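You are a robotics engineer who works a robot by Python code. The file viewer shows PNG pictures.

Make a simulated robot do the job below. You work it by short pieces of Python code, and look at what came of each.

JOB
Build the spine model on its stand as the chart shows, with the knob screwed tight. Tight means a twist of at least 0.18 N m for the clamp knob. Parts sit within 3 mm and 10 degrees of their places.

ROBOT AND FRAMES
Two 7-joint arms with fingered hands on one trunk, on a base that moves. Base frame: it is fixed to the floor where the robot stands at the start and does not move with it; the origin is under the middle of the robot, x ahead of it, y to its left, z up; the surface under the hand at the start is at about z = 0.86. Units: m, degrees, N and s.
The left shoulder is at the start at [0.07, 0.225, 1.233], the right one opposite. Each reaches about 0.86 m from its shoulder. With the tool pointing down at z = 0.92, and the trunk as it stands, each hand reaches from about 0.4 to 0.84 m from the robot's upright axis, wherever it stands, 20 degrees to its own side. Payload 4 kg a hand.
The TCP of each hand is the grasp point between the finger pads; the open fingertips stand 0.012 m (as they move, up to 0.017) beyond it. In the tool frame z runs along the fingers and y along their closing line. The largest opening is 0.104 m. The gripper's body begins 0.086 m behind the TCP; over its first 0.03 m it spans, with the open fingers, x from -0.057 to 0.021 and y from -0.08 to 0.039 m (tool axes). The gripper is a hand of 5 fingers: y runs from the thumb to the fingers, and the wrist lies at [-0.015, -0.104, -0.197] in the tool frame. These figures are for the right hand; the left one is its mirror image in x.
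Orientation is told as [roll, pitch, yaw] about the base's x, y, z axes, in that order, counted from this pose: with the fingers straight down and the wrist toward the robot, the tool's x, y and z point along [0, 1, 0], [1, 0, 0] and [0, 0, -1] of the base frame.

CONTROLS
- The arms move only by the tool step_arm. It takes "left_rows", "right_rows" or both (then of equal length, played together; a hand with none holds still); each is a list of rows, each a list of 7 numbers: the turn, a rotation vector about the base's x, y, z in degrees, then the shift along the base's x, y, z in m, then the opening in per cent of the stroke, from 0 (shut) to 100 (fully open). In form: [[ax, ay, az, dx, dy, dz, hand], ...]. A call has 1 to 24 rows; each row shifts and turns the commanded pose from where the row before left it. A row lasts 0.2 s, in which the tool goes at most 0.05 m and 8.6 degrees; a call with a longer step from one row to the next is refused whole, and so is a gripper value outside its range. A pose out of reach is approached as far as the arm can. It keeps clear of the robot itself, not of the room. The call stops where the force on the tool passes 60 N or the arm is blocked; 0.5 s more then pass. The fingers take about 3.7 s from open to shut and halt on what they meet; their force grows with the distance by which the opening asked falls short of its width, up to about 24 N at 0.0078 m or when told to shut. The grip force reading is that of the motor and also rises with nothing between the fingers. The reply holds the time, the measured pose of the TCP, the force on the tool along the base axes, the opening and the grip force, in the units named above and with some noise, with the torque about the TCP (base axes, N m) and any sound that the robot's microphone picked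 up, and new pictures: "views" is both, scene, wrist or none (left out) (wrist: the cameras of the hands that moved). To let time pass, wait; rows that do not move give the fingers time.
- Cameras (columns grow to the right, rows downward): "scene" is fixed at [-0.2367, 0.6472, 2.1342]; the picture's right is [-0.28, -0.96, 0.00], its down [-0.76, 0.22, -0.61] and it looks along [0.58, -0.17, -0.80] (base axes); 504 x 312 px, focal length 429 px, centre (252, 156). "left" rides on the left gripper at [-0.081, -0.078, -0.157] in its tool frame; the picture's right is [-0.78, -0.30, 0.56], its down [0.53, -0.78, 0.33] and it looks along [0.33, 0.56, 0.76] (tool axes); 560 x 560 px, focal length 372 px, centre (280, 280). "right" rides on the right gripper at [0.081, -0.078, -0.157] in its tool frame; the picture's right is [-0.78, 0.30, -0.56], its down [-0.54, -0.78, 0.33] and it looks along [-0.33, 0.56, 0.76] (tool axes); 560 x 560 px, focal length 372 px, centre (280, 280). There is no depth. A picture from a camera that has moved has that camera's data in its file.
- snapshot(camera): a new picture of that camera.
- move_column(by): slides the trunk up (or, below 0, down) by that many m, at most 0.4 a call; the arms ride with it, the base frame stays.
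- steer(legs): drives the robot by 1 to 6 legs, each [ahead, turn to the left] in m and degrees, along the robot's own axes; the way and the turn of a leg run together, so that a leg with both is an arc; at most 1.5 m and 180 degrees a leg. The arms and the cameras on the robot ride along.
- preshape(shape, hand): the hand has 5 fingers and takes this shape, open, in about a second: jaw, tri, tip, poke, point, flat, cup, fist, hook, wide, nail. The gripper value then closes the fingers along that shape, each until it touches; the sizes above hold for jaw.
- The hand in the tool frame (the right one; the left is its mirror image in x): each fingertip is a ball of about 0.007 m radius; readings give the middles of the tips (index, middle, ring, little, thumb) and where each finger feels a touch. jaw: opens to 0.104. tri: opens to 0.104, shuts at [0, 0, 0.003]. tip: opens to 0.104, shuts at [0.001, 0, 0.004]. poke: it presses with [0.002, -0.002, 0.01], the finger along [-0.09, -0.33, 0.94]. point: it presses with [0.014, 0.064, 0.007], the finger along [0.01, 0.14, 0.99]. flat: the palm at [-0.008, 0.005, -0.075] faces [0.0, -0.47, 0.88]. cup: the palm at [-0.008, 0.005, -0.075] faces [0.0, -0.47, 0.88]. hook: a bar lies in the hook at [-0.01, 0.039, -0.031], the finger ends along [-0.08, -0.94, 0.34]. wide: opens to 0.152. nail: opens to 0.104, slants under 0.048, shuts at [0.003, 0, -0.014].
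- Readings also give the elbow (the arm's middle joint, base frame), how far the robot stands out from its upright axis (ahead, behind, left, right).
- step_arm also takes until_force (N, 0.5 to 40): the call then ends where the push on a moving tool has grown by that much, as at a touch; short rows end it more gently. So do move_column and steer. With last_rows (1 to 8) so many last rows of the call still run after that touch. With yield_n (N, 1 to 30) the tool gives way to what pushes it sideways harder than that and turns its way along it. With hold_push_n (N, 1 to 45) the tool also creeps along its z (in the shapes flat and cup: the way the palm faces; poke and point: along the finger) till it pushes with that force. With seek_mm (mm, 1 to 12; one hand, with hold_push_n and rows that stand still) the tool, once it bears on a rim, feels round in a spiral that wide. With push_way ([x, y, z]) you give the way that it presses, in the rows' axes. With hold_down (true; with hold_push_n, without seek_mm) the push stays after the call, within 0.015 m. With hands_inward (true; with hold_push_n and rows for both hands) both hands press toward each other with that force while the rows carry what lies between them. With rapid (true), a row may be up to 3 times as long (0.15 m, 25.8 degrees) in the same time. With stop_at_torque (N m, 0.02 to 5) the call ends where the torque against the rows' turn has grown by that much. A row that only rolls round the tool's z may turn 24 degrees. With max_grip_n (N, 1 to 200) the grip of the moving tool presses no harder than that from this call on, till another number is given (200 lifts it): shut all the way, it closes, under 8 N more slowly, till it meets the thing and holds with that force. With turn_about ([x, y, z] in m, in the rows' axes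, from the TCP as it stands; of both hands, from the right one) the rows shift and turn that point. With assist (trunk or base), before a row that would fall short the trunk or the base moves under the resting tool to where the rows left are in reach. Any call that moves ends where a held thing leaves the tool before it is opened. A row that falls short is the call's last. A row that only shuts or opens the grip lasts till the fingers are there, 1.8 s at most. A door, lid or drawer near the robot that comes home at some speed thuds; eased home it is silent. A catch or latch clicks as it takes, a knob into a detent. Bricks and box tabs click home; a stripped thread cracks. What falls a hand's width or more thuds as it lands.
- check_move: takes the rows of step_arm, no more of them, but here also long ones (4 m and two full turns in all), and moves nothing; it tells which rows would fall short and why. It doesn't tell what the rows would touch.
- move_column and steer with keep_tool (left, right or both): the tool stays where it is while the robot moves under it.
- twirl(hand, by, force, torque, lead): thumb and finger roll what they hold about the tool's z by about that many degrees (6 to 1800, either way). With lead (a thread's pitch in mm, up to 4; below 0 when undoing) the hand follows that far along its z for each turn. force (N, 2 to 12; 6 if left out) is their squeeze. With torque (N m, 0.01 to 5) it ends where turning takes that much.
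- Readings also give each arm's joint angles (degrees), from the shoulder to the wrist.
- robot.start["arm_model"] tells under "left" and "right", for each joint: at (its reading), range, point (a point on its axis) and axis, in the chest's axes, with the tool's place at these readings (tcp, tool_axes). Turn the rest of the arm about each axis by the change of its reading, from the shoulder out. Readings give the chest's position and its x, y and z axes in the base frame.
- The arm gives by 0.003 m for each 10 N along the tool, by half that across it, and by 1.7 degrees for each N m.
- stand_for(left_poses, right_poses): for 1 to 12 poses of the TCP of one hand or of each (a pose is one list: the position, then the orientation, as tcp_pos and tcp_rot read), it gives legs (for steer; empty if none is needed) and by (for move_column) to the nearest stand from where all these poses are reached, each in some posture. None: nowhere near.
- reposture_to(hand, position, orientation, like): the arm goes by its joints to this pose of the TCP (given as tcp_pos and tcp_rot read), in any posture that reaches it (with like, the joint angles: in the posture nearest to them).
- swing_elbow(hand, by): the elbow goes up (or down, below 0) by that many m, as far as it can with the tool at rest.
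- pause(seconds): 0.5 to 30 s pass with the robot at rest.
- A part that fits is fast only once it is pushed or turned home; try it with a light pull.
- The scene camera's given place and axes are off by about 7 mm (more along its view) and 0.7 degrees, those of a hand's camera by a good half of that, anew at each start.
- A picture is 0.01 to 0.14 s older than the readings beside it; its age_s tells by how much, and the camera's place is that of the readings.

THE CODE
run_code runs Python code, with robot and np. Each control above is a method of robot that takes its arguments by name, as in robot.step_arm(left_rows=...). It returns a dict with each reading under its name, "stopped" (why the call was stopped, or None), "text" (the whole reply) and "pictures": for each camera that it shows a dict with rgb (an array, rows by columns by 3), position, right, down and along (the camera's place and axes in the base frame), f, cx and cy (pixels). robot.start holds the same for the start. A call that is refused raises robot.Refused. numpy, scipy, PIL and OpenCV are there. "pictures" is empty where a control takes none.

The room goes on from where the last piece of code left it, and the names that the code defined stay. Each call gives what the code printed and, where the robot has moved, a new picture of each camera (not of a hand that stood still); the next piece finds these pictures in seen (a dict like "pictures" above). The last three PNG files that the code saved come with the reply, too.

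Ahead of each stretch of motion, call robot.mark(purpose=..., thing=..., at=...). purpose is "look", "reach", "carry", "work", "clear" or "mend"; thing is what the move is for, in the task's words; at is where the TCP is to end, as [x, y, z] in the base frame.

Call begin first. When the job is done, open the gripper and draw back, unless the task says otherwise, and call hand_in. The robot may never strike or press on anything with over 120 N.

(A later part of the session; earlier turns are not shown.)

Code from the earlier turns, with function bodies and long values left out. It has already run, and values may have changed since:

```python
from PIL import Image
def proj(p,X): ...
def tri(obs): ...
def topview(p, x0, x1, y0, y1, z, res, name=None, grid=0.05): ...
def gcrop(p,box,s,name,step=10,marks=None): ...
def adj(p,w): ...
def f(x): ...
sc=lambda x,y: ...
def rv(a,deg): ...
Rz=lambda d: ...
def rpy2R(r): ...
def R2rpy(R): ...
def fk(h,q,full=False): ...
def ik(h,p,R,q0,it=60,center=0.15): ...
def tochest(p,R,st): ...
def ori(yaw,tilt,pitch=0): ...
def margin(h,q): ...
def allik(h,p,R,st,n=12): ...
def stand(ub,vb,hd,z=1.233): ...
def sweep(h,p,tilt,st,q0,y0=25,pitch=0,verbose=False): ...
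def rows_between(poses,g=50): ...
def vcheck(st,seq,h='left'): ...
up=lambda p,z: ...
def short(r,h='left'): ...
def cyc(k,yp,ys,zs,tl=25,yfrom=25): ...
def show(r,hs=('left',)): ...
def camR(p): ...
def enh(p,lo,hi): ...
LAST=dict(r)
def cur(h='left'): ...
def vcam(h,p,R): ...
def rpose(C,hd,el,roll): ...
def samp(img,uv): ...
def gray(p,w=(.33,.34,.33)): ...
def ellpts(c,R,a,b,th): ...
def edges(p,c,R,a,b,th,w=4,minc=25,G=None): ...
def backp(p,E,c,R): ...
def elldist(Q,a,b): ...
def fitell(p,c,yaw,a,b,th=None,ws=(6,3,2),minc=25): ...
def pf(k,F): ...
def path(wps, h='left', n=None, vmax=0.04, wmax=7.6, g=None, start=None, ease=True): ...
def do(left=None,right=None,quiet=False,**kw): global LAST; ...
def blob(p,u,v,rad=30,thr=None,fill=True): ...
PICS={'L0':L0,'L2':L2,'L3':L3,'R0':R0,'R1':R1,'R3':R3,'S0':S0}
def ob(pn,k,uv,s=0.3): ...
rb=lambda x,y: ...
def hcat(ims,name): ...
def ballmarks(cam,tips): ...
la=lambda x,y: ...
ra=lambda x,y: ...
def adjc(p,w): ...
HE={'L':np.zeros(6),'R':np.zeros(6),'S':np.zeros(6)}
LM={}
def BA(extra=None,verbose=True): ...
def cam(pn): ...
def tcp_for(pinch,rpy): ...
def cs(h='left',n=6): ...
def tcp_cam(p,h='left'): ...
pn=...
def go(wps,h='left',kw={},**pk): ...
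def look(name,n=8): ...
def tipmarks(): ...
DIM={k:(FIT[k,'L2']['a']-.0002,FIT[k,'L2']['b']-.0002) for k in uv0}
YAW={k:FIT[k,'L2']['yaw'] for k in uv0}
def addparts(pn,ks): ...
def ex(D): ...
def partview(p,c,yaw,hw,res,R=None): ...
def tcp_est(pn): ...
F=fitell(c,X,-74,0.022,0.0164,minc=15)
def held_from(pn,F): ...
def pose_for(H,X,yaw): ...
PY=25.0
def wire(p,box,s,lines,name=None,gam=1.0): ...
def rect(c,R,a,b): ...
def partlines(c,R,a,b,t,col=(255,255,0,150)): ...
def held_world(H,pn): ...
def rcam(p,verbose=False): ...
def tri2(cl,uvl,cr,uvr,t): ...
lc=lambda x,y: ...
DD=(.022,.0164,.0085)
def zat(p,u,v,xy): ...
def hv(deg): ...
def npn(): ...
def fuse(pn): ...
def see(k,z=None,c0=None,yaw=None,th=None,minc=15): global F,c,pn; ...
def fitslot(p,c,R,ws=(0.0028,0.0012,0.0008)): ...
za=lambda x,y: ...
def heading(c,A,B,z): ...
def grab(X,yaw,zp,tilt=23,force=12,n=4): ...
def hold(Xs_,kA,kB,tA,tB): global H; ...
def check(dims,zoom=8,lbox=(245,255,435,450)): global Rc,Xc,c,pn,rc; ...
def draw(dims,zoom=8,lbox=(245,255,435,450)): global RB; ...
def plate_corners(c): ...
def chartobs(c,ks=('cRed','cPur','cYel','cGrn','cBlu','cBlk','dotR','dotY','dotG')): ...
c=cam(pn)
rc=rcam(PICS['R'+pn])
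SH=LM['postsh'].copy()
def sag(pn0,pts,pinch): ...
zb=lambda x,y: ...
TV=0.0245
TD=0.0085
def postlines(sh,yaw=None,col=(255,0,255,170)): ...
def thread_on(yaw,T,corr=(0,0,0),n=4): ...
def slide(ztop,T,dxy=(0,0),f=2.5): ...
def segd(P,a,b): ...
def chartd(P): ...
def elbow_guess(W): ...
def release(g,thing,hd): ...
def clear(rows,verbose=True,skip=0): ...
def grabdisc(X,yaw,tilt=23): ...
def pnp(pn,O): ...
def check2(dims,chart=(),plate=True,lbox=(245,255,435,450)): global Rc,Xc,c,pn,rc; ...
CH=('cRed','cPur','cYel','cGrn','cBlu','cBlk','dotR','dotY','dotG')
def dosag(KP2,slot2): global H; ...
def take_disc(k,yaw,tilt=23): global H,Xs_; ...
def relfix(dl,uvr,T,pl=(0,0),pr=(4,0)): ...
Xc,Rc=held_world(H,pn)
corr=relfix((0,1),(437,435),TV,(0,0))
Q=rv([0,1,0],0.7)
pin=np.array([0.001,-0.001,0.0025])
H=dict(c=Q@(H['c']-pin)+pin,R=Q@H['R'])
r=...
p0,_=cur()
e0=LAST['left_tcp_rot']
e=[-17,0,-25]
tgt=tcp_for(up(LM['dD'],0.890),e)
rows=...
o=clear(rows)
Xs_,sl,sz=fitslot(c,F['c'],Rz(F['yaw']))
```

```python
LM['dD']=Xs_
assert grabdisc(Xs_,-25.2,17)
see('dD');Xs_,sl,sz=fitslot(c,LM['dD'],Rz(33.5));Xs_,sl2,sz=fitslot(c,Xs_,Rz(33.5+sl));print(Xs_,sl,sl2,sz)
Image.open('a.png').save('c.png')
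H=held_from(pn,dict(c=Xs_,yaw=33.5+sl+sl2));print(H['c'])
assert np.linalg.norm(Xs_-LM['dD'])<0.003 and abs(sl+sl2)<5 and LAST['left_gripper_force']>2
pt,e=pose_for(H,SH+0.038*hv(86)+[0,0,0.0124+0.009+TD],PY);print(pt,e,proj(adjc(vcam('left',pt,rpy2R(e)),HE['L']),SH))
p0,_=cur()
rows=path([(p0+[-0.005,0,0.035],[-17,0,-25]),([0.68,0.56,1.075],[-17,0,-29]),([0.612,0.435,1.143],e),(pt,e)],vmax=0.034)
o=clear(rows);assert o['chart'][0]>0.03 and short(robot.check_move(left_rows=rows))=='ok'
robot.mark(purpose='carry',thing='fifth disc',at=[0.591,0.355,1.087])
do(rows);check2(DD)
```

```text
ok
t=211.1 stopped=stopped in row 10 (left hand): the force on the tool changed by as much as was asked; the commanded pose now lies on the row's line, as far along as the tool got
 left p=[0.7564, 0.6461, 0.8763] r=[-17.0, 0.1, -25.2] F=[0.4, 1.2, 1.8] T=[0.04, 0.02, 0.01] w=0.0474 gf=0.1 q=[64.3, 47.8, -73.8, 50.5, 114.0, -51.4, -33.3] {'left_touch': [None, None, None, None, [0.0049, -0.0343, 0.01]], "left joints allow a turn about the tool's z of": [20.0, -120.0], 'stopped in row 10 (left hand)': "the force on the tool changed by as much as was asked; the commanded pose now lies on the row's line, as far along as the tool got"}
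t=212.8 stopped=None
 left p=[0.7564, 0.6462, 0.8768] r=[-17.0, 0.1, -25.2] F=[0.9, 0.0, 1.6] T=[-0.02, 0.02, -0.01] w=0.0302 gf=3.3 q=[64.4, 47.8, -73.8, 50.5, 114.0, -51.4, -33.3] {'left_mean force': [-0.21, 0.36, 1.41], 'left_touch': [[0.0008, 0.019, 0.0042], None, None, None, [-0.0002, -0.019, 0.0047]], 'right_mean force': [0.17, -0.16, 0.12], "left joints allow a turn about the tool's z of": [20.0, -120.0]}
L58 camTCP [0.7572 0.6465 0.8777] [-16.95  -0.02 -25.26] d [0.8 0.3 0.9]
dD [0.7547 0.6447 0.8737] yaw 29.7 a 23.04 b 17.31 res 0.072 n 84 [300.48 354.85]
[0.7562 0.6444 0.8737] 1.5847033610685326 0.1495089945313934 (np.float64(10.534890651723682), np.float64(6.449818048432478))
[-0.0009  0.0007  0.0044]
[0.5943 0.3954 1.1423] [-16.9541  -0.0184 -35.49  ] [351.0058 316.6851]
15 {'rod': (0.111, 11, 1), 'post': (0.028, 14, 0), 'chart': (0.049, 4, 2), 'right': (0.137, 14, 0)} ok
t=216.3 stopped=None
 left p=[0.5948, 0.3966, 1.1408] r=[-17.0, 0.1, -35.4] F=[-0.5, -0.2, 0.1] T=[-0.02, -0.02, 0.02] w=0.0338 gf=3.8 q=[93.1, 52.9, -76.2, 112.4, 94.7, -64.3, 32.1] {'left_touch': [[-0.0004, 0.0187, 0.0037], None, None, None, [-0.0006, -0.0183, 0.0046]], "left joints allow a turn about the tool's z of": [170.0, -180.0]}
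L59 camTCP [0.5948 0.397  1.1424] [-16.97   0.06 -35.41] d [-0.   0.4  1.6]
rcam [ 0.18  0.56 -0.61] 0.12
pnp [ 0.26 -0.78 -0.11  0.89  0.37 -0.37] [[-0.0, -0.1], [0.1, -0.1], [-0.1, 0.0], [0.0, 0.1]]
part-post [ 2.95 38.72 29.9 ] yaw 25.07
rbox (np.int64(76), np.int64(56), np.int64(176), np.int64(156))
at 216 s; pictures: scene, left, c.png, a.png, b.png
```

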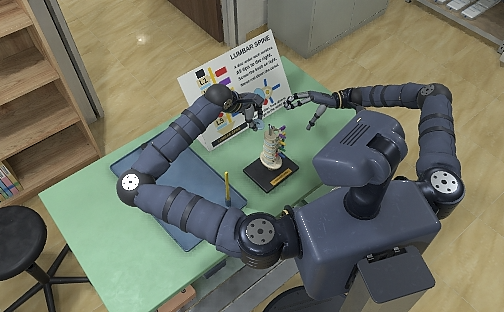

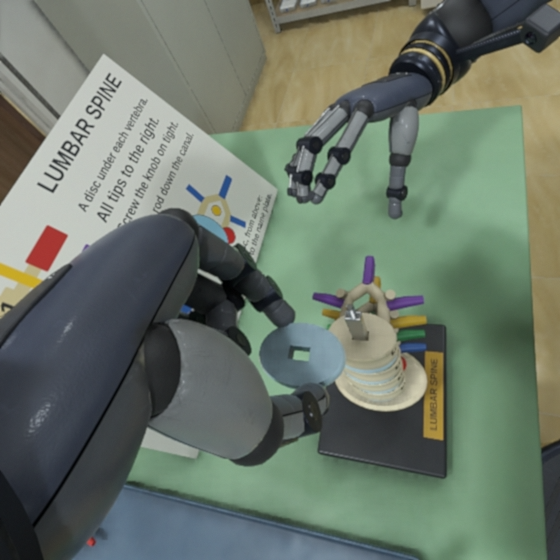

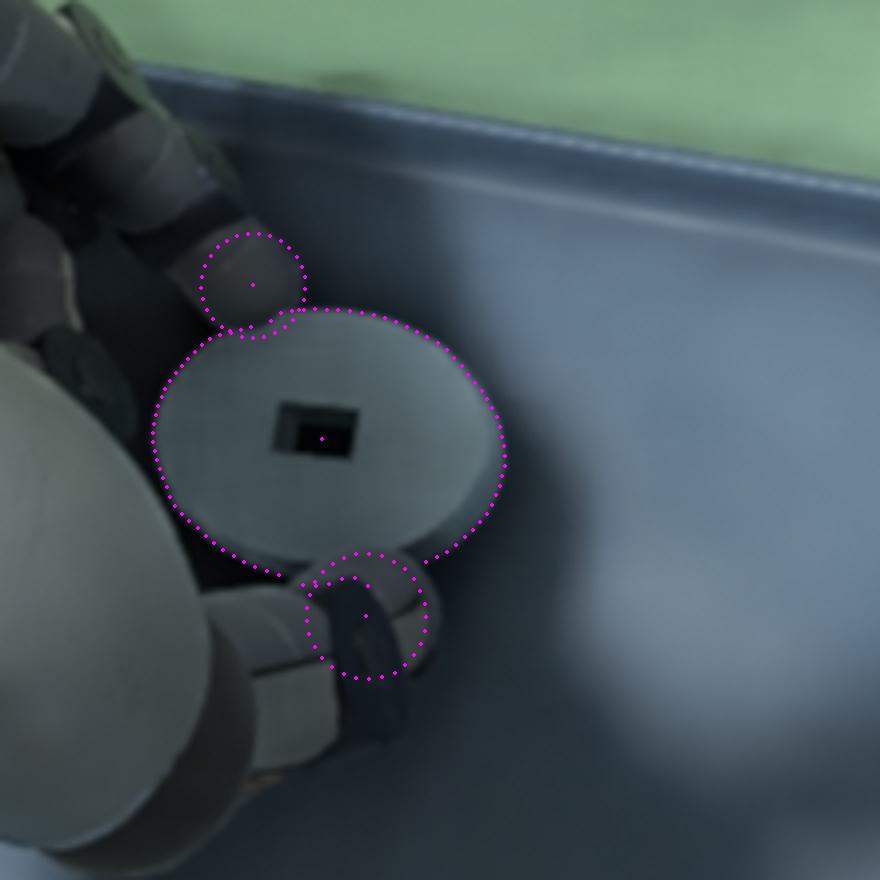

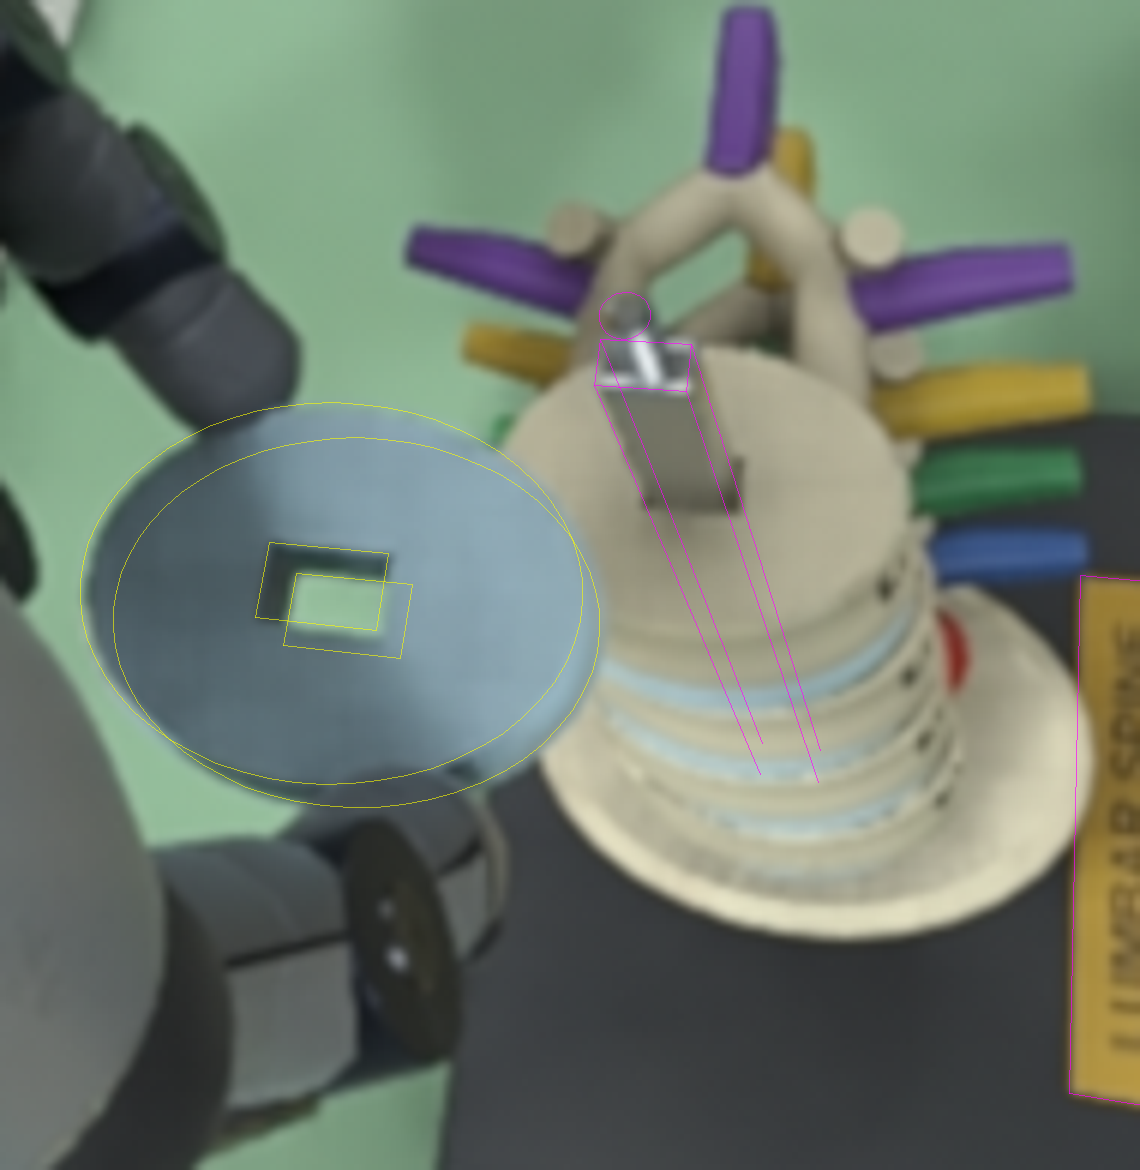

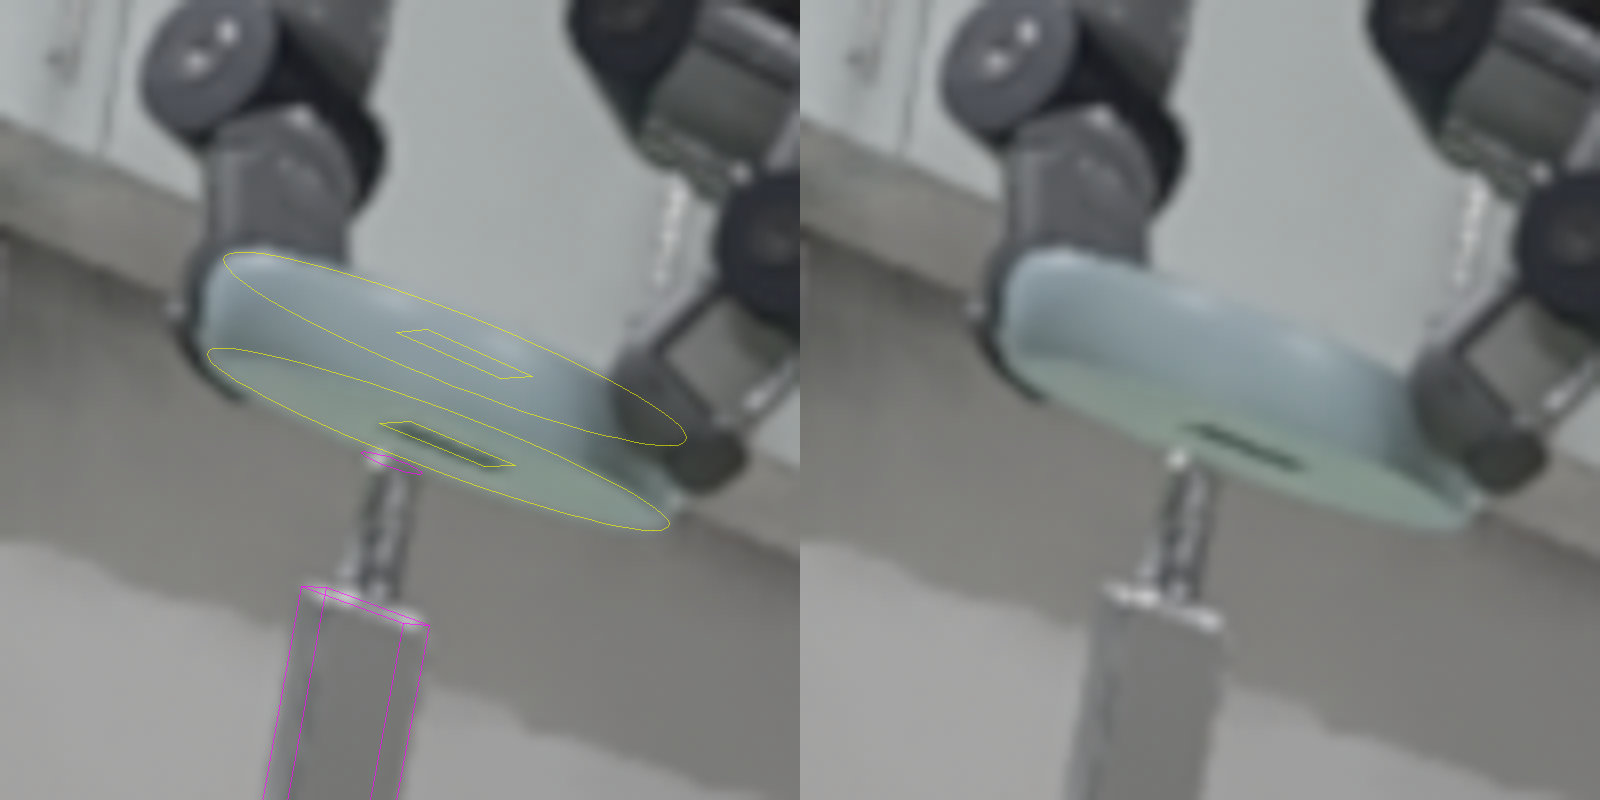

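```python
corr=relfix((3,3),(445,448),TD,(2,1))
r=thread_on(PY,TD,corr,n=5)
check2(DD)
if Xc[2]<SH[2]+0.001 and np.linalg.norm(LAST['left_force'])<2.5:
    r=slide(1.0743,TD,tuple(-0.5*(Xc-SH)[:2]),f=2.5);check(DD);print(Xc)
```

```text
corr [-0.2565  0.0583 -0.3912] [array([-0.01, -0.01]), array([-0.01,  0.  ])] [array([-0.39, -0.25]), array([-0.42,  0.  ])]
[ -2.6969 -38.782   -4.6094] [-16.9541  -0.0184 -35.49  ]
t=217.8 stopped=None
 left p=[0.5914, 0.3559, 1.1375] r=[-17.0, 0.0, -35.4] F=[-0.5, 0.1, -0.7] T=[-0.01, 0.04, -0.01] w=0.0345 gf=3.1 q=[93.1, 47.3, -77.1, 112.8, 90.4, -63.8, 38.6] {'left_touch': [[-0.0005, 0.0177, 0.0036], None, None, None, [-0.0028, -0.0179, 0.0041]], "left joints allow a turn about the tool's z of": [180.0, -170.0]}
t=221.1 stopped=None
 left p=[0.5921, 0.3565, 1.1036] r=[-17.0, 0.0, -35.4] F=[0.2, -0.3, -0.4] T=[0.0, 0.01, 0.03] w=0.0343 gf=3.8 q=[89.4, 48.1, -78.6, 114.3, 86.4, -60.7, 38.9] {'left_touch': [[-0.0001, 0.0176, 0.0039], None, None, None, [-0.0023, -0.017, 0.0038]], "left joints allow a turn about the tool's z of": [180.0, -170.0]}
L60 camTCP [0.5906 0.3564 1.1028] [-16.95  -0.02 -35.32] d [-1.5 -0.1 -0.8]
rcam [-0.63  0.85 -0.14] 0.12
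pnp [-0.13 -0.12 -0.6   0.1   0.26  0.31] [[-0.1, -0.1], [0.0, -0.1], [0.1, -0.1], [0.0, 0.2]]
part-post [-0.65 -0.58 -8.19] yaw 25.14
rbox (np.int64(60), np.int64(100), np.int64(160), np.int64(200))
dz 0.01752438166394965
t=223.5 stopped=stopped in row 9 (left hand): the force on the tool changed by as much as was asked; the commanded pose now lies on the row's line, as far along as the tool got
 left p=[0.5926, 0.3561, 1.0857] r=[-17.0, 0.0, -35.4] F=[-0.2, 0.1, 1.8] T=[0.0, 0.0, 0.03] w=0.0331 gf=5.2 q=[87.2, 48.4, -79.4, 114.5, 84.3, -59.1, 38.8] {'left_touch': [[-0.0005, 0.0184, 0.004], None, None, None, [-0.0019, -0.018, 0.0045]], "left joints allow a turn about the tool's z of": [180.0, -180.0], 'stopped in row 9 (left hand)': "the force on the tool changed by as much as was asked; the commanded pose now lies on the row's line, as far along as the tool got"}
L61 camTCP [0.5915 0.3572 1.0858] [-17.02   0.04 -35.35] d [-1.1  1.1  0.1]
rcam [-0.24  0.35 -0.14] 0.1
part-post [  0.22  -0.52 -26.28] yaw 25.14
rbox (np.int64(57), np.int64(127), np.int64(157), np.int64(227))
[0.5912 0.3548 1.0822]
at 223 s; pictures: scene, left, a.png, b.png
```

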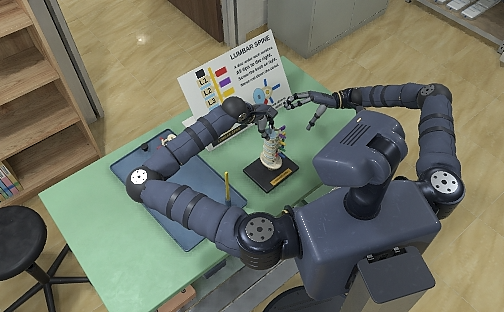

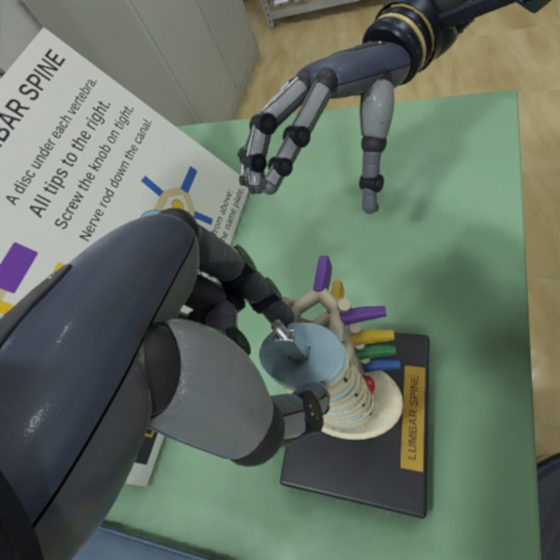

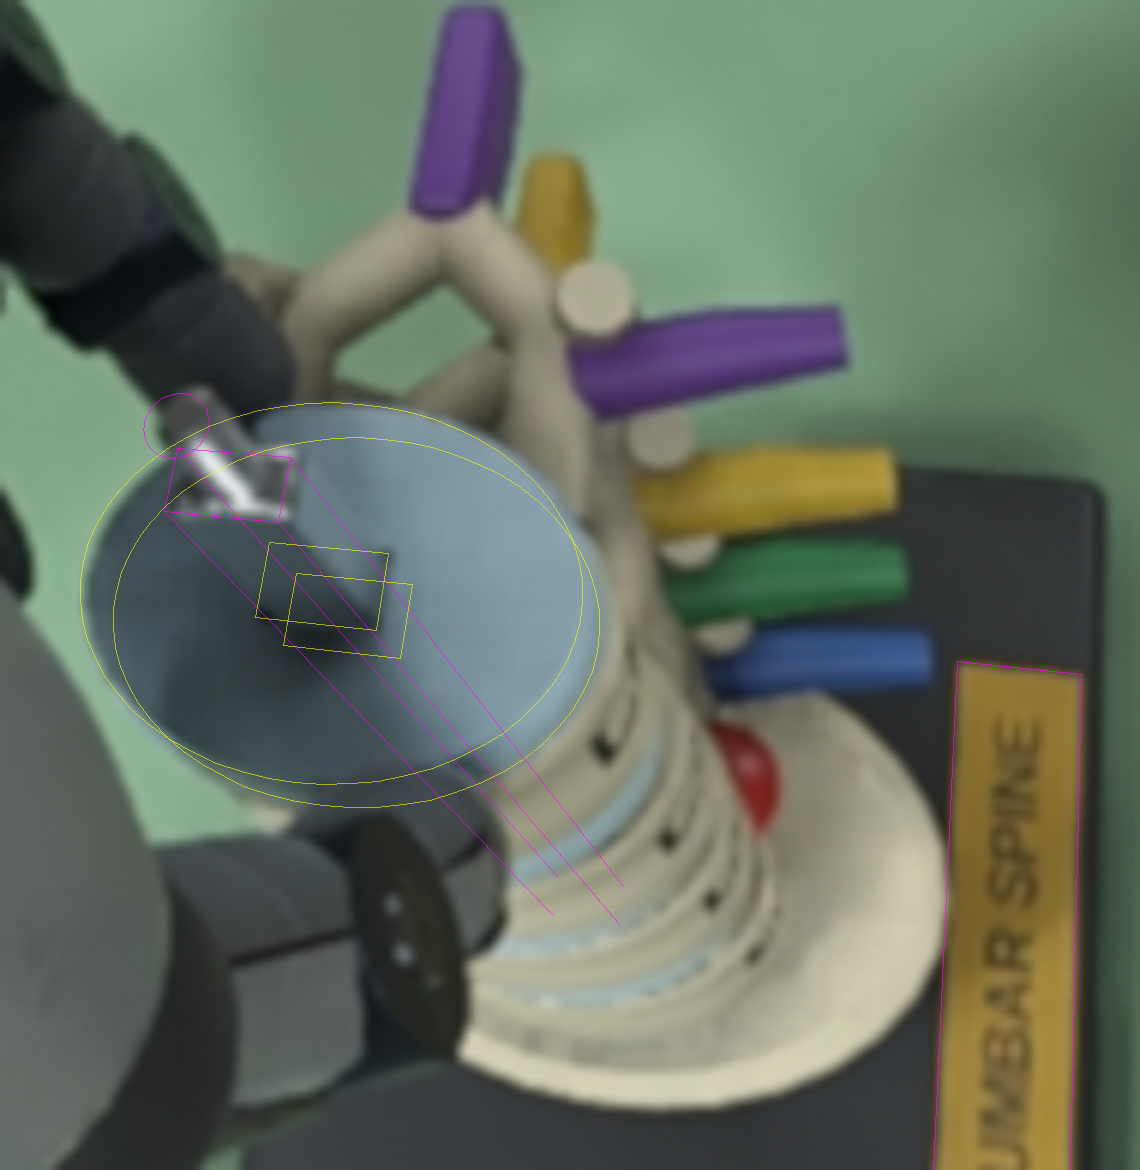

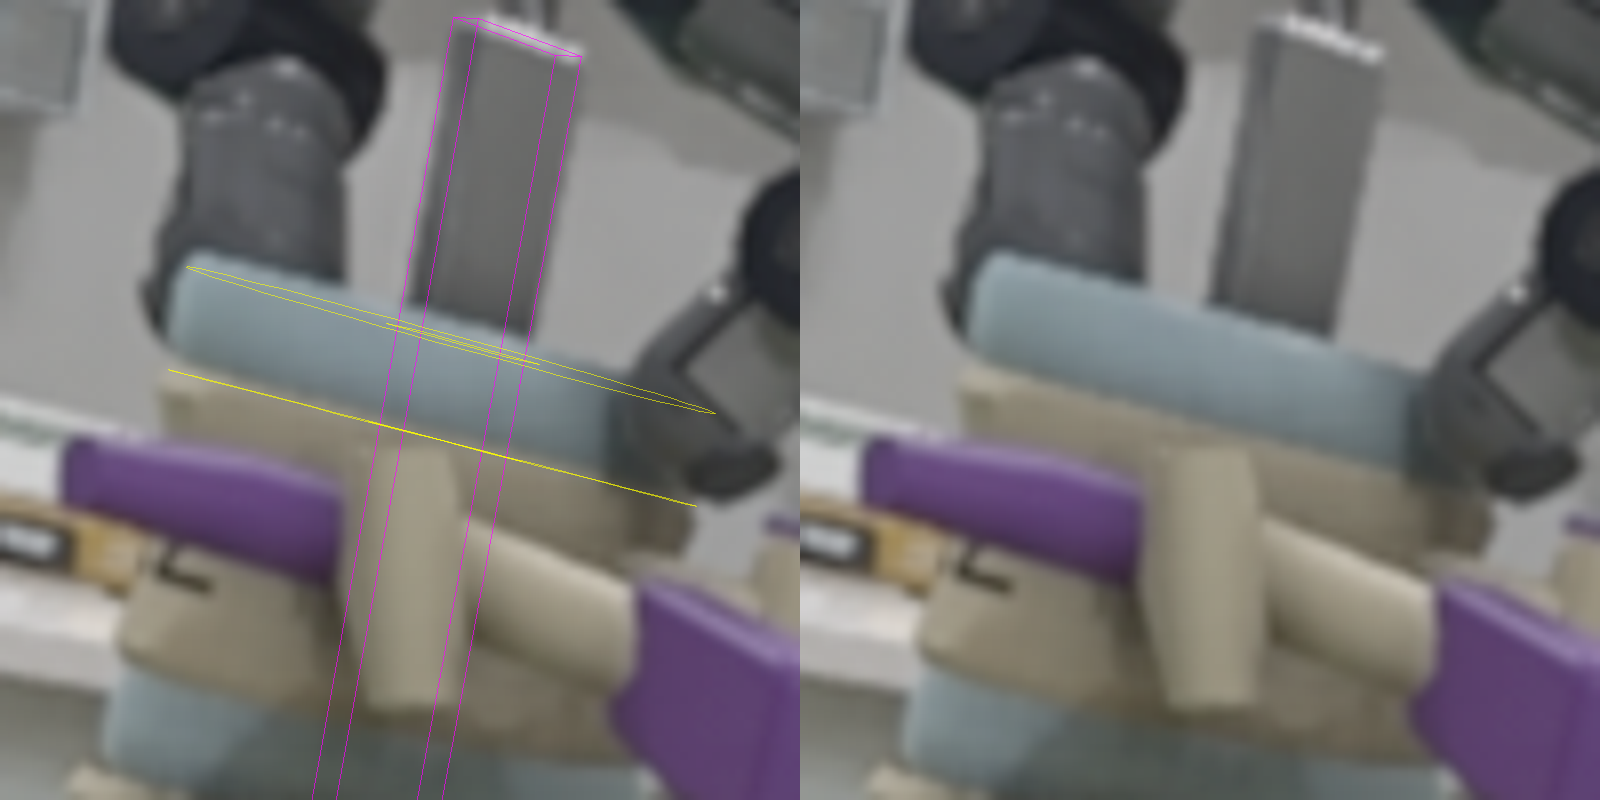

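```python
p0,R0_=cur();e0=LAST['left_tcp_rot'];LM['L1']=np.array([0.8283,0.6593,0.8898]);YAW['L1']=22.2
for tl in (0,8,15,23):
  for dy in (0,15):
    y0=22.2+dy;y1=-155+dy;P1=LM['L1']
    seq=[(p0,R0_),(p0+0.04*hv(55)+[0,0,.03],R0_),(np.array([.72,.6,1.08]),ori(y0/2,tl)),(up(P1,.95),ori(y0,tl)),(up(P1,.882),ori(y0,tl)),(up(P1,.93),ori(y0,tl)),(np.array([.70,.62,1.06]),ori(y0-50,tl)),(np.array([.62,.50,1.14]),ori(y0-115,tl)),(up(SH+.03*hv(10),1.15),ori(y1,tl)),(up(SH,1.145),ori(y1,tl)),(up(SH,1.098),ori(y1,tl))]
    rw=rows_between(seq);o=clear(rw,False);print(tl,dy,o['chart'],o['right'],short(robot.check_move(left_rows=rw))[:150])
```

```text
0 0 (0.03, 3, 20) (0.093, 0, 0) ok
0 15 (0.008, 3, 20) (0.093, 0, 0) ok
8 0 (0.037, 3, 20) (0.093, 0, 0) ok
8 15 (0.019, 3, 20) (0.093, 0, 0) ok
15 0 (0.049, 3, 20) (0.093, 0, 0) ok
15 15 (0.03, 3, 20) (0.093, 0, 0) ok
23 0 (0.056, 2, 0) (0.093, 0, 0) row 8 (row 8: joint 5, 6 at its end (1 is at the shoulder); short by 0.022 m and 10.0 degrees; another posture of the arm reaches the last pose; with 
23 15 (0.048, 3, 20) (0.091, 9, 12) ok
at 223 s; pictures: scene
```

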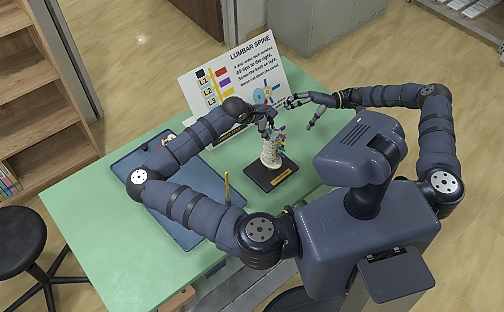

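```python
e=[-10,0,22.2];tgt=tcp_for(up(LM['L1'],0.905),e)
rows=path([(p0+0.017*hv(55)+[0,0,0.014],e0),(p0+0.048*hv(58)+[0,0,0.024],[-16,0,-33]),([0.705,0.57,1.075],[-13,0,-5]),([0.808,0.657,0.965],[-10,0,18]),(tgt,e)],vmax=0.035,g=55)
o=clear(rows)
assert o['rod'][0]>0.03 and o['chart'][0]>0.025 and short(robot.check_move(left_rows=rows))=='ok'
release(46,'fifth disc',55)
robot.mark(purpose='reach',thing='vertebra L1',at=[0.828,0.660,0.882])
do(rows);see('L1');Xs_,sl,sz=fitslot(c,F['c'],Rz(22.2));print(Xs_,sl,sz)
```

```text
16 {'rod': (0.113, 4, 1), 'post': (0.013, 0, 9), 'chart': (0.052, 15, 20), 'right': (0.089, 0, 2)} ok
t=225.0 stopped=None
 left p=[0.5928, 0.3564, 1.0846] r=[-17.0, 0.0, -35.4] F=[0.4, -0.9, 0.1] T=[-0.01, -0.02, 0.0] w=0.0474 gf=0.1 q=[87.2, 48.4, -79.4, 114.6, 84.2, -59.1, 38.8] {'left_mean force': [0.15, 0.26, 0.4], 'right_mean force': [0.12, 0.1, -0.11], "left joints allow a turn about the tool's z of": [180.0, -180.0]}
t=228.7 stopped=None
 left p=[0.8277, 0.6611, 0.9058] r=[-9.7, 0.1, 22.0] F=[0.3, -0.1, 0.2] T=[-0.01, -0.01, 0.01] w=0.0557 gf=0.0 q=[74.0, 44.5, -85.6, 60.0, 61.4, -45.5, 52.6] {"left joints allow a turn about the tool's z of": [60.0, -60.0]}
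L62 camTCP [0.8271 0.661  0.9081] [-9.71  0.08 21.95] d [-0.6 -0.1  2.3]
L1 [0.8271 0.6594 0.8898] yaw 19.2 a 21.05 b 16.16 res 0.075 n 85 [309.27 361.2 ]
[0.8273 0.6595 0.8898] -0.7857279358937129 (np.float64(10.432001974586942), np.float64(6.421324391491848))
at 229 s; pictures: scene, left, a.png
```

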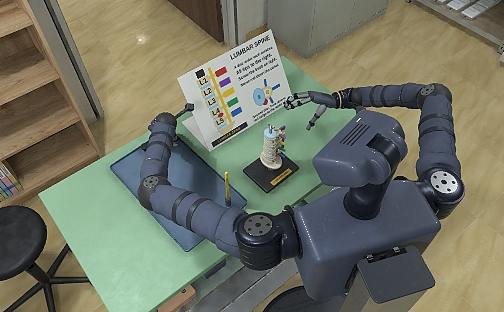

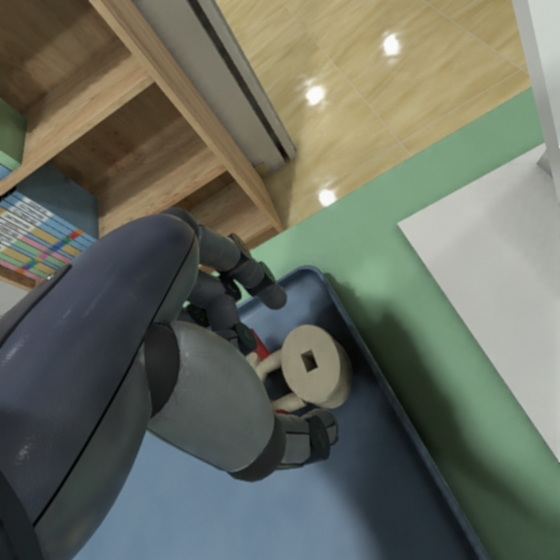

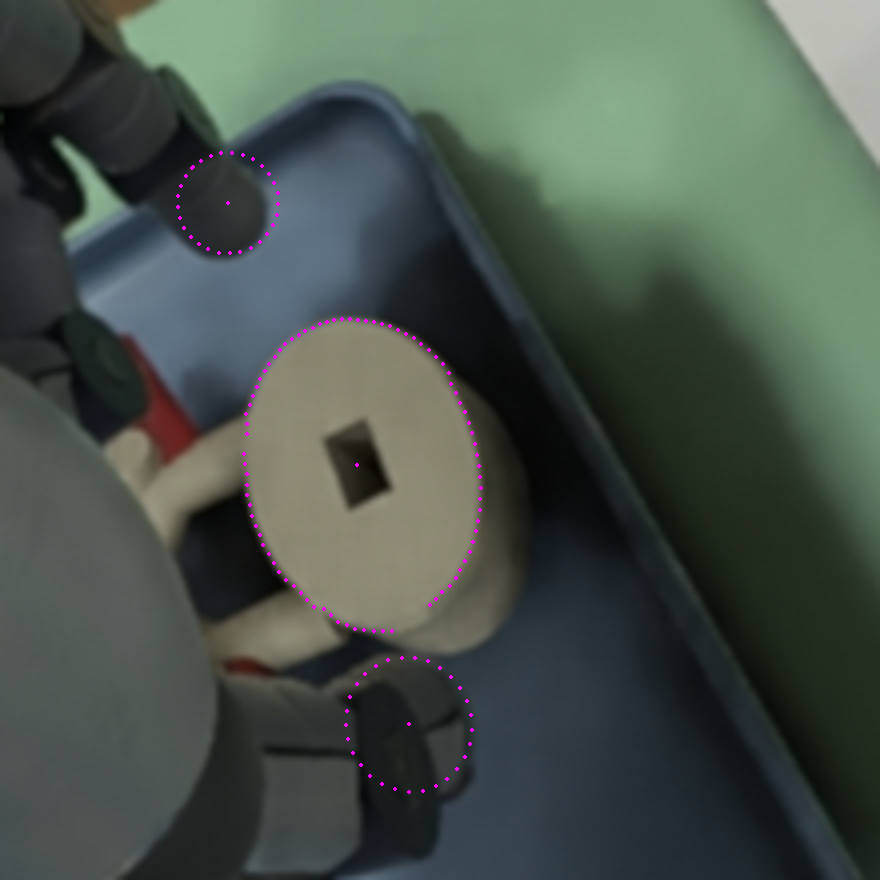

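```python
LM['L1']=Xs_;r=grab(Xs_+0.0004*hv(112),22.0,0.879,tilt=10,force=16)
see('L1');Xs_,sl,sz=fitslot(c,F['c'],Rz(22));print(Xs_,sl,sz)
partview(c,Xs_,22,0.035,0.00008).save('b.png')
```

```text
t=231.4 stopped=None
 left p=[0.8275, 0.6576, 0.8818] r=[-10.4, 0.1, 22.0] F=[-0.3, 0.4, 0.0] T=[0.02, -0.04, 0.0] w=0.0362 gf=7.3 q=[71.4, 43.2, -85.2, 57.6, 60.9, -42.3, 52.7] {'left_mean force': [0.14, -0.57, -0.13], 'left_touch': [[-0.0003, 0.0211, 0.0038], None, None, None, [-0.0017, -0.0223, 0.0035]], 'right_mean force': [-0.14, -0.06, 0.51], "left joints allow a turn about the tool's z of": [20.0, -60.0]}
L63 camTCP [0.8291 0.6602 0.8822] [-10.38  -0.09  21.99] d [1.6 2.6 0.4]
L1 [0.8284 0.6577 0.8898] yaw 18.3 a 20.90 b 16.03 res 0.122 n 77 [290.02 347.98]
[0.8285 0.6577 0.8898] -1.2261077734382284 (np.float64(10.567556374120361), np.float64(6.4851678635646435))
at 231 s; pictures: scene, left, a.png, b.png
```

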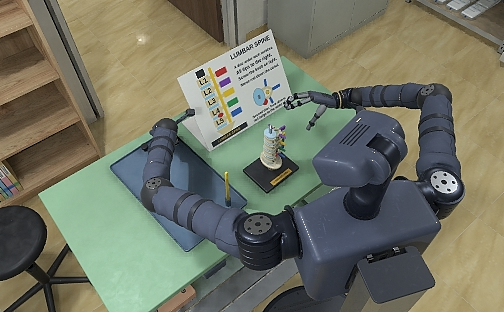

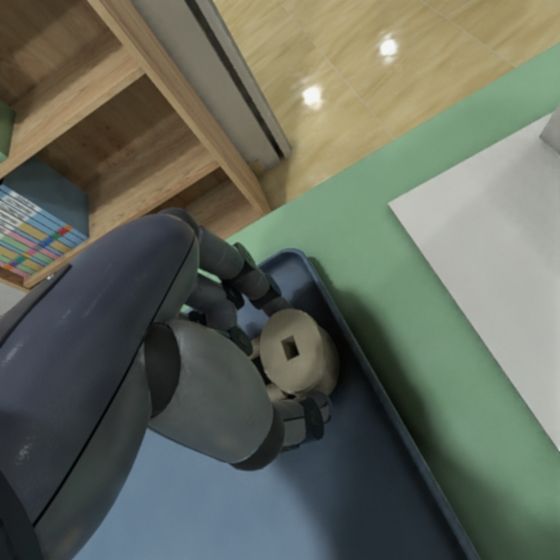

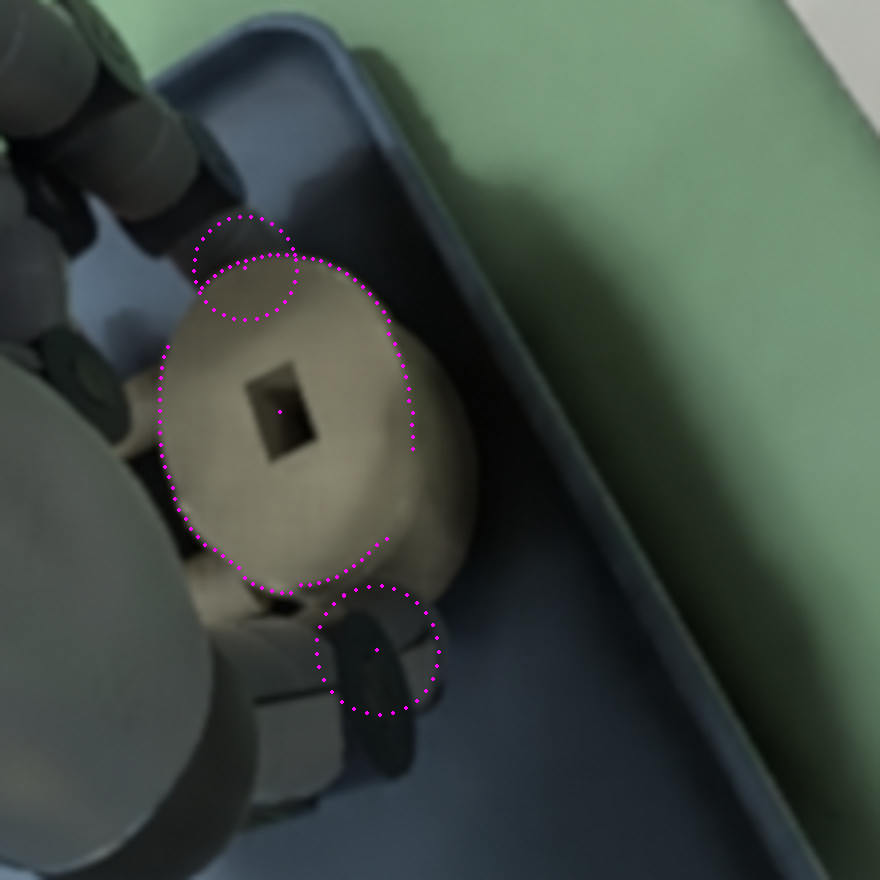

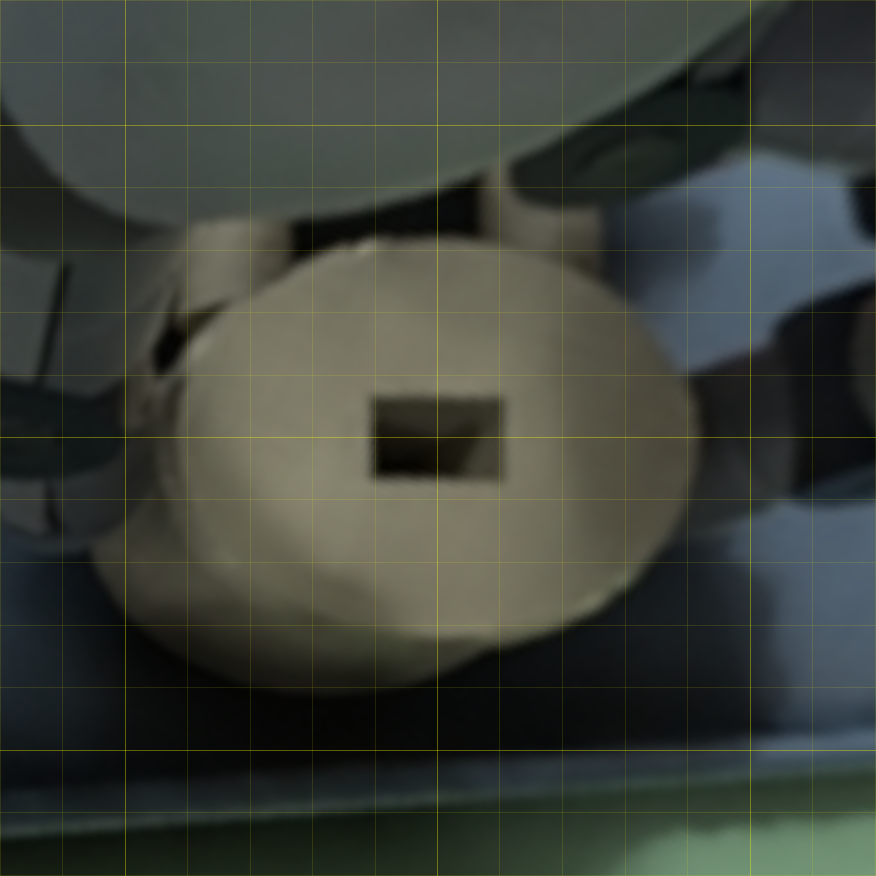

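```python
H=held_from(pn,dict(c=Xs_,yaw=21.1));H0=dict(H);pn0=pn;uvs0=proj(c,Xs_);print(H['c'])
pt,e=pose_for(H,SH+0.043*hv(5)+[0,0,0.0124+0.010+TV],PY-180);print(pt,e,proj(adjc(vcam('left',pt,rpy2R(e)),HE['L']),SH))
p0,_=cur()
rows=path([(p0+[-0.006,0.002,0.035],[-10.4,0,14]),([0.73,0.645,1.04],[-10.4,0,-30]),([0.65,0.54,1.135],[-10.4,0,-88]),([0.638,0.42,1.152],[-10.4,0,-134]),(pt,e)],n=24,wmax=8.3)
print(np.linalg.norm(np.array(rows)[:,:3],axis=1).max(),np.linalg.norm(np.array(rows)[:,3:6],axis=1).max())
o=clear(rows);assert o['chart'][0]>0.04 and short(robot.check_move(left_rows=rows))=='ok'
robot.mark(purpose='carry',thing='vertebra L1',at=[0.591,0.355,1.100])
do(rows)
check((*DIM['L1'],TV))
```

```text
[-0.0029 -0.     -0.007 ]
[0.6344 0.3577 1.148 ] [ -10.3846   -0.0887 -154.1058] [320.0377 301.5264]
7.861907840246858 0.02954652289122454
24 {'rod': (0.138, 0, 24), 'post': (0.014, 23, 0), 'chart': (0.046, 0, 20), 'right': (0.127, 23, 12)} ok
t=236.7 stopped=None
 left p=[0.6359, 0.3603, 1.1481] r=[-10.2, 0.1, -154.0] F=[1.4, -0.5, -1.0] T=[-0.02, 0.01, -0.01] w=0.0371 gf=6.9 q=[107.4, 6.2, -107.8, 44.5, 144.4, -114.9, -106.3] {'left_touch': [[-0.0007, 0.0208, 0.0045], None, None, None, [-0.0012, -0.0232, 0.0033]], "left joints allow a turn about the tool's z of": [0.0, -210.0]}
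L64 camTCP [0.6342 0.3608 1.1496] [ -10.19   -0.01 -153.89] d [-1.7  0.5  1.5]
rcam [-0.26  0.79 -0.47] 0.07
part-post [43.25  7.   48.06] yaw -154.78
rbox (np.int64(135), np.int64(65), np.int64(235), np.int64(165))
at 237 s; pictures: scene, left, a.png, b.png
```

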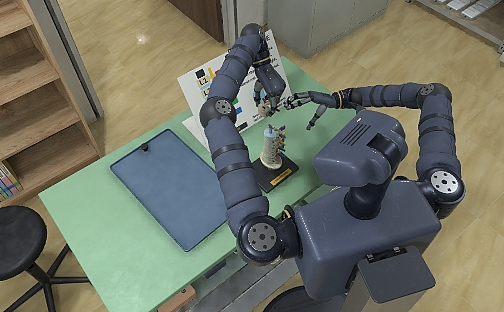

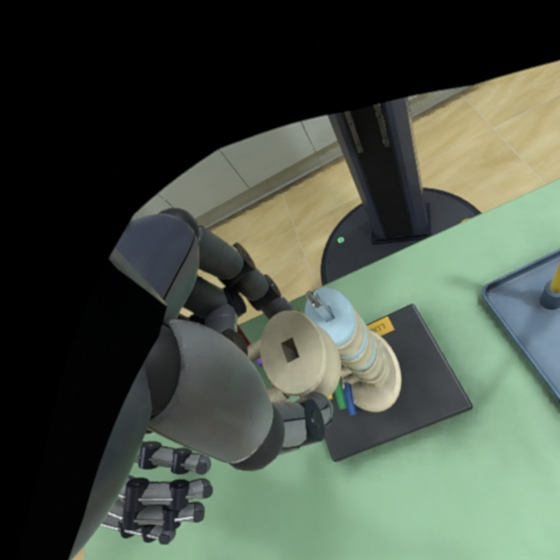

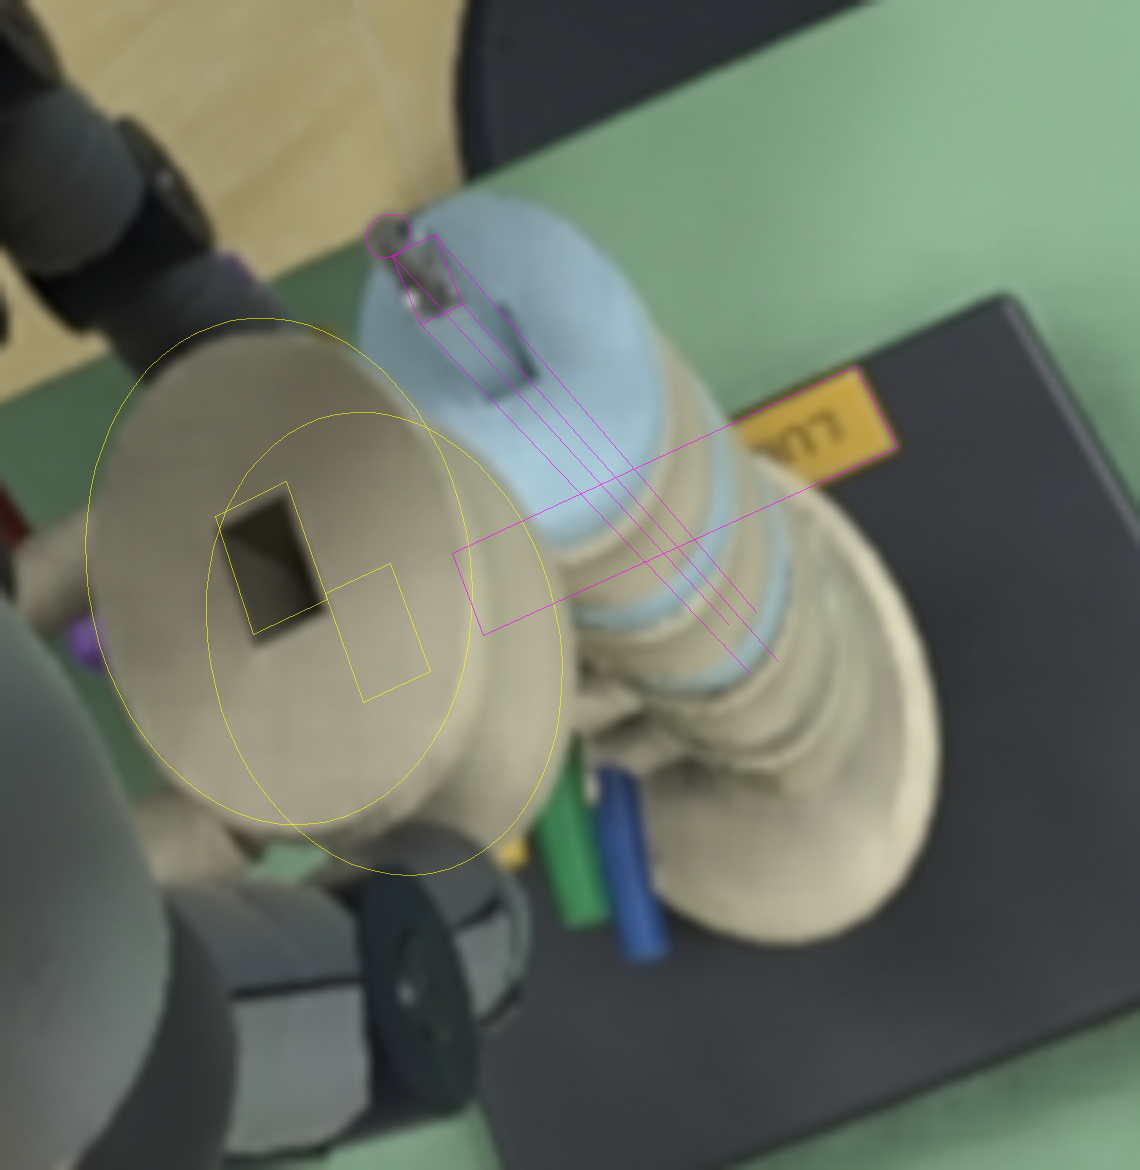

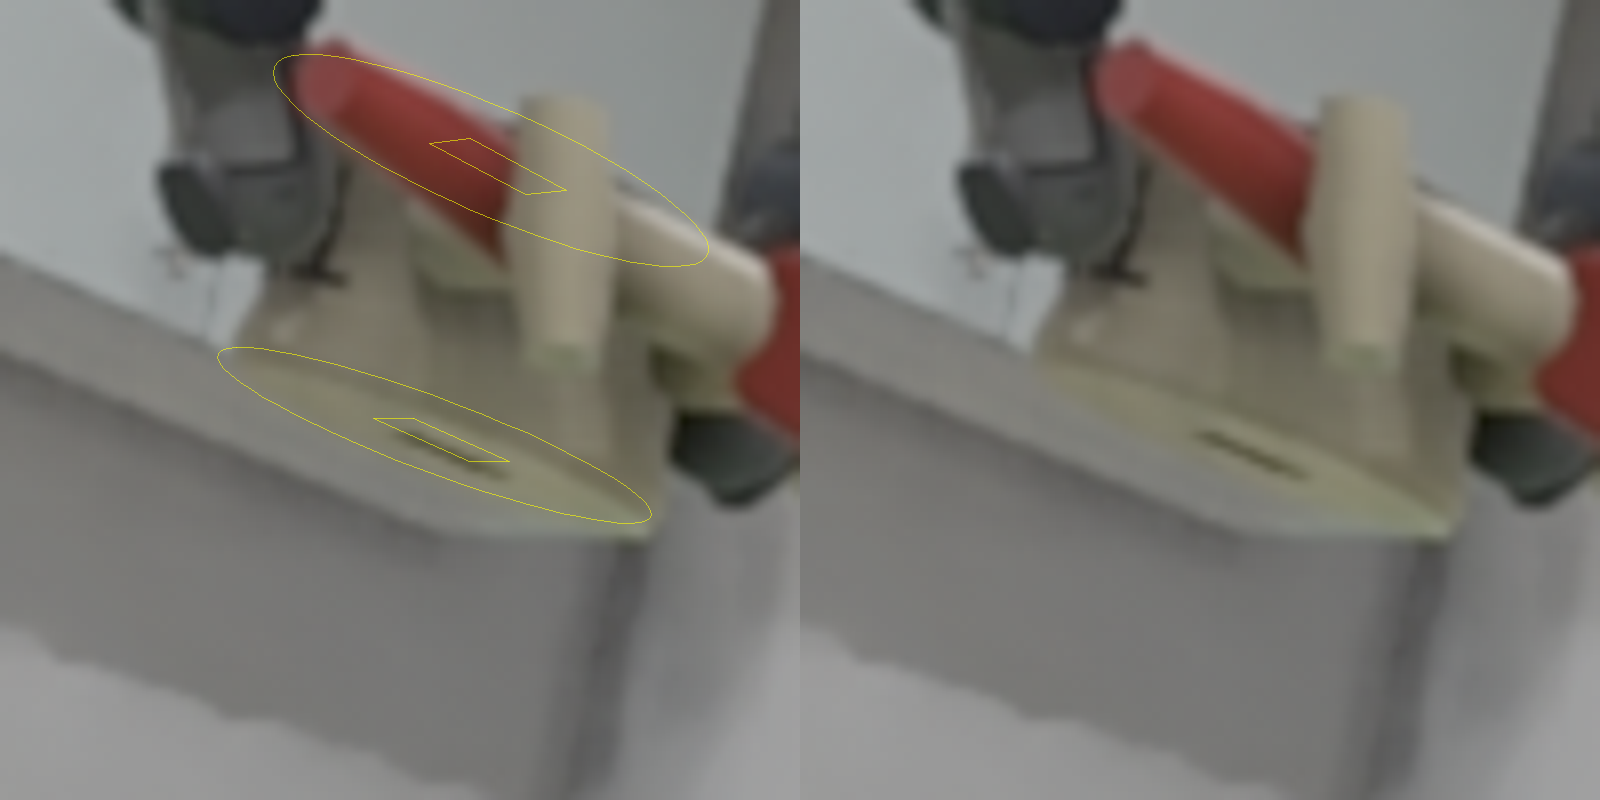

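```python
# foot of the near joint knob in the part frame, from the seated vertebrae
ob_=[]
for pn_,uv,zb_ in (('L25',(25+445/8,294+597/8),0.9480),('L35',(33+463/8,251+545/8),0.9818),('L45',(41+443/8,206+490/8),1.0157),('L56',(49+470/8,162+419/8),1.0497)):
    q=rcam(PICS['R'+pn_]);q['position']=q['position']-up(SH,zb_);ob_.append((q,*uv))
K,err=tri(ob_);Kp=K@Rz(25);print(Kp,err)
RB0=RB;uvS=np.array([RB[0]+452/8,RB[1]+456/8]);uvK=np.array([RB[0]+558/8,RB[1]+357/8])
for sg in (0,2,3,4,5):
    Hh=dict(c=H0['c'],R=rv([0,1,0],-sg)@H0['R']);X_,R_=held_world(Hh,pn);Bc=X_-TV*R_[:,2]
    print(sg,proj(rc,Bc+R_@Rz(180)@Kp)-proj(rc,Bc)-(uvK-uvS),(R_@[0,1,0])[2])
```

```text
[-0.015  -0.0383  0.0047] [array([-0.72, -0.3 ]), array([-1.9 ,  0.12]), array([2.12, 0.59]), array([ 0.55, -0.21])]
0 [ 1.9439 -3.957 ] 0.0034589553286859744
2 [ 1.4899 -1.8092] -0.03143818763742989
3 [ 1.2482 -0.739 ] -0.04887505049456005
4 [0.9969 0.3283] -0.06629702471218082
5 [0.7362 1.3923] -0.08369880338817505
at 237 s; pictures: none, as the robot has not moved
```

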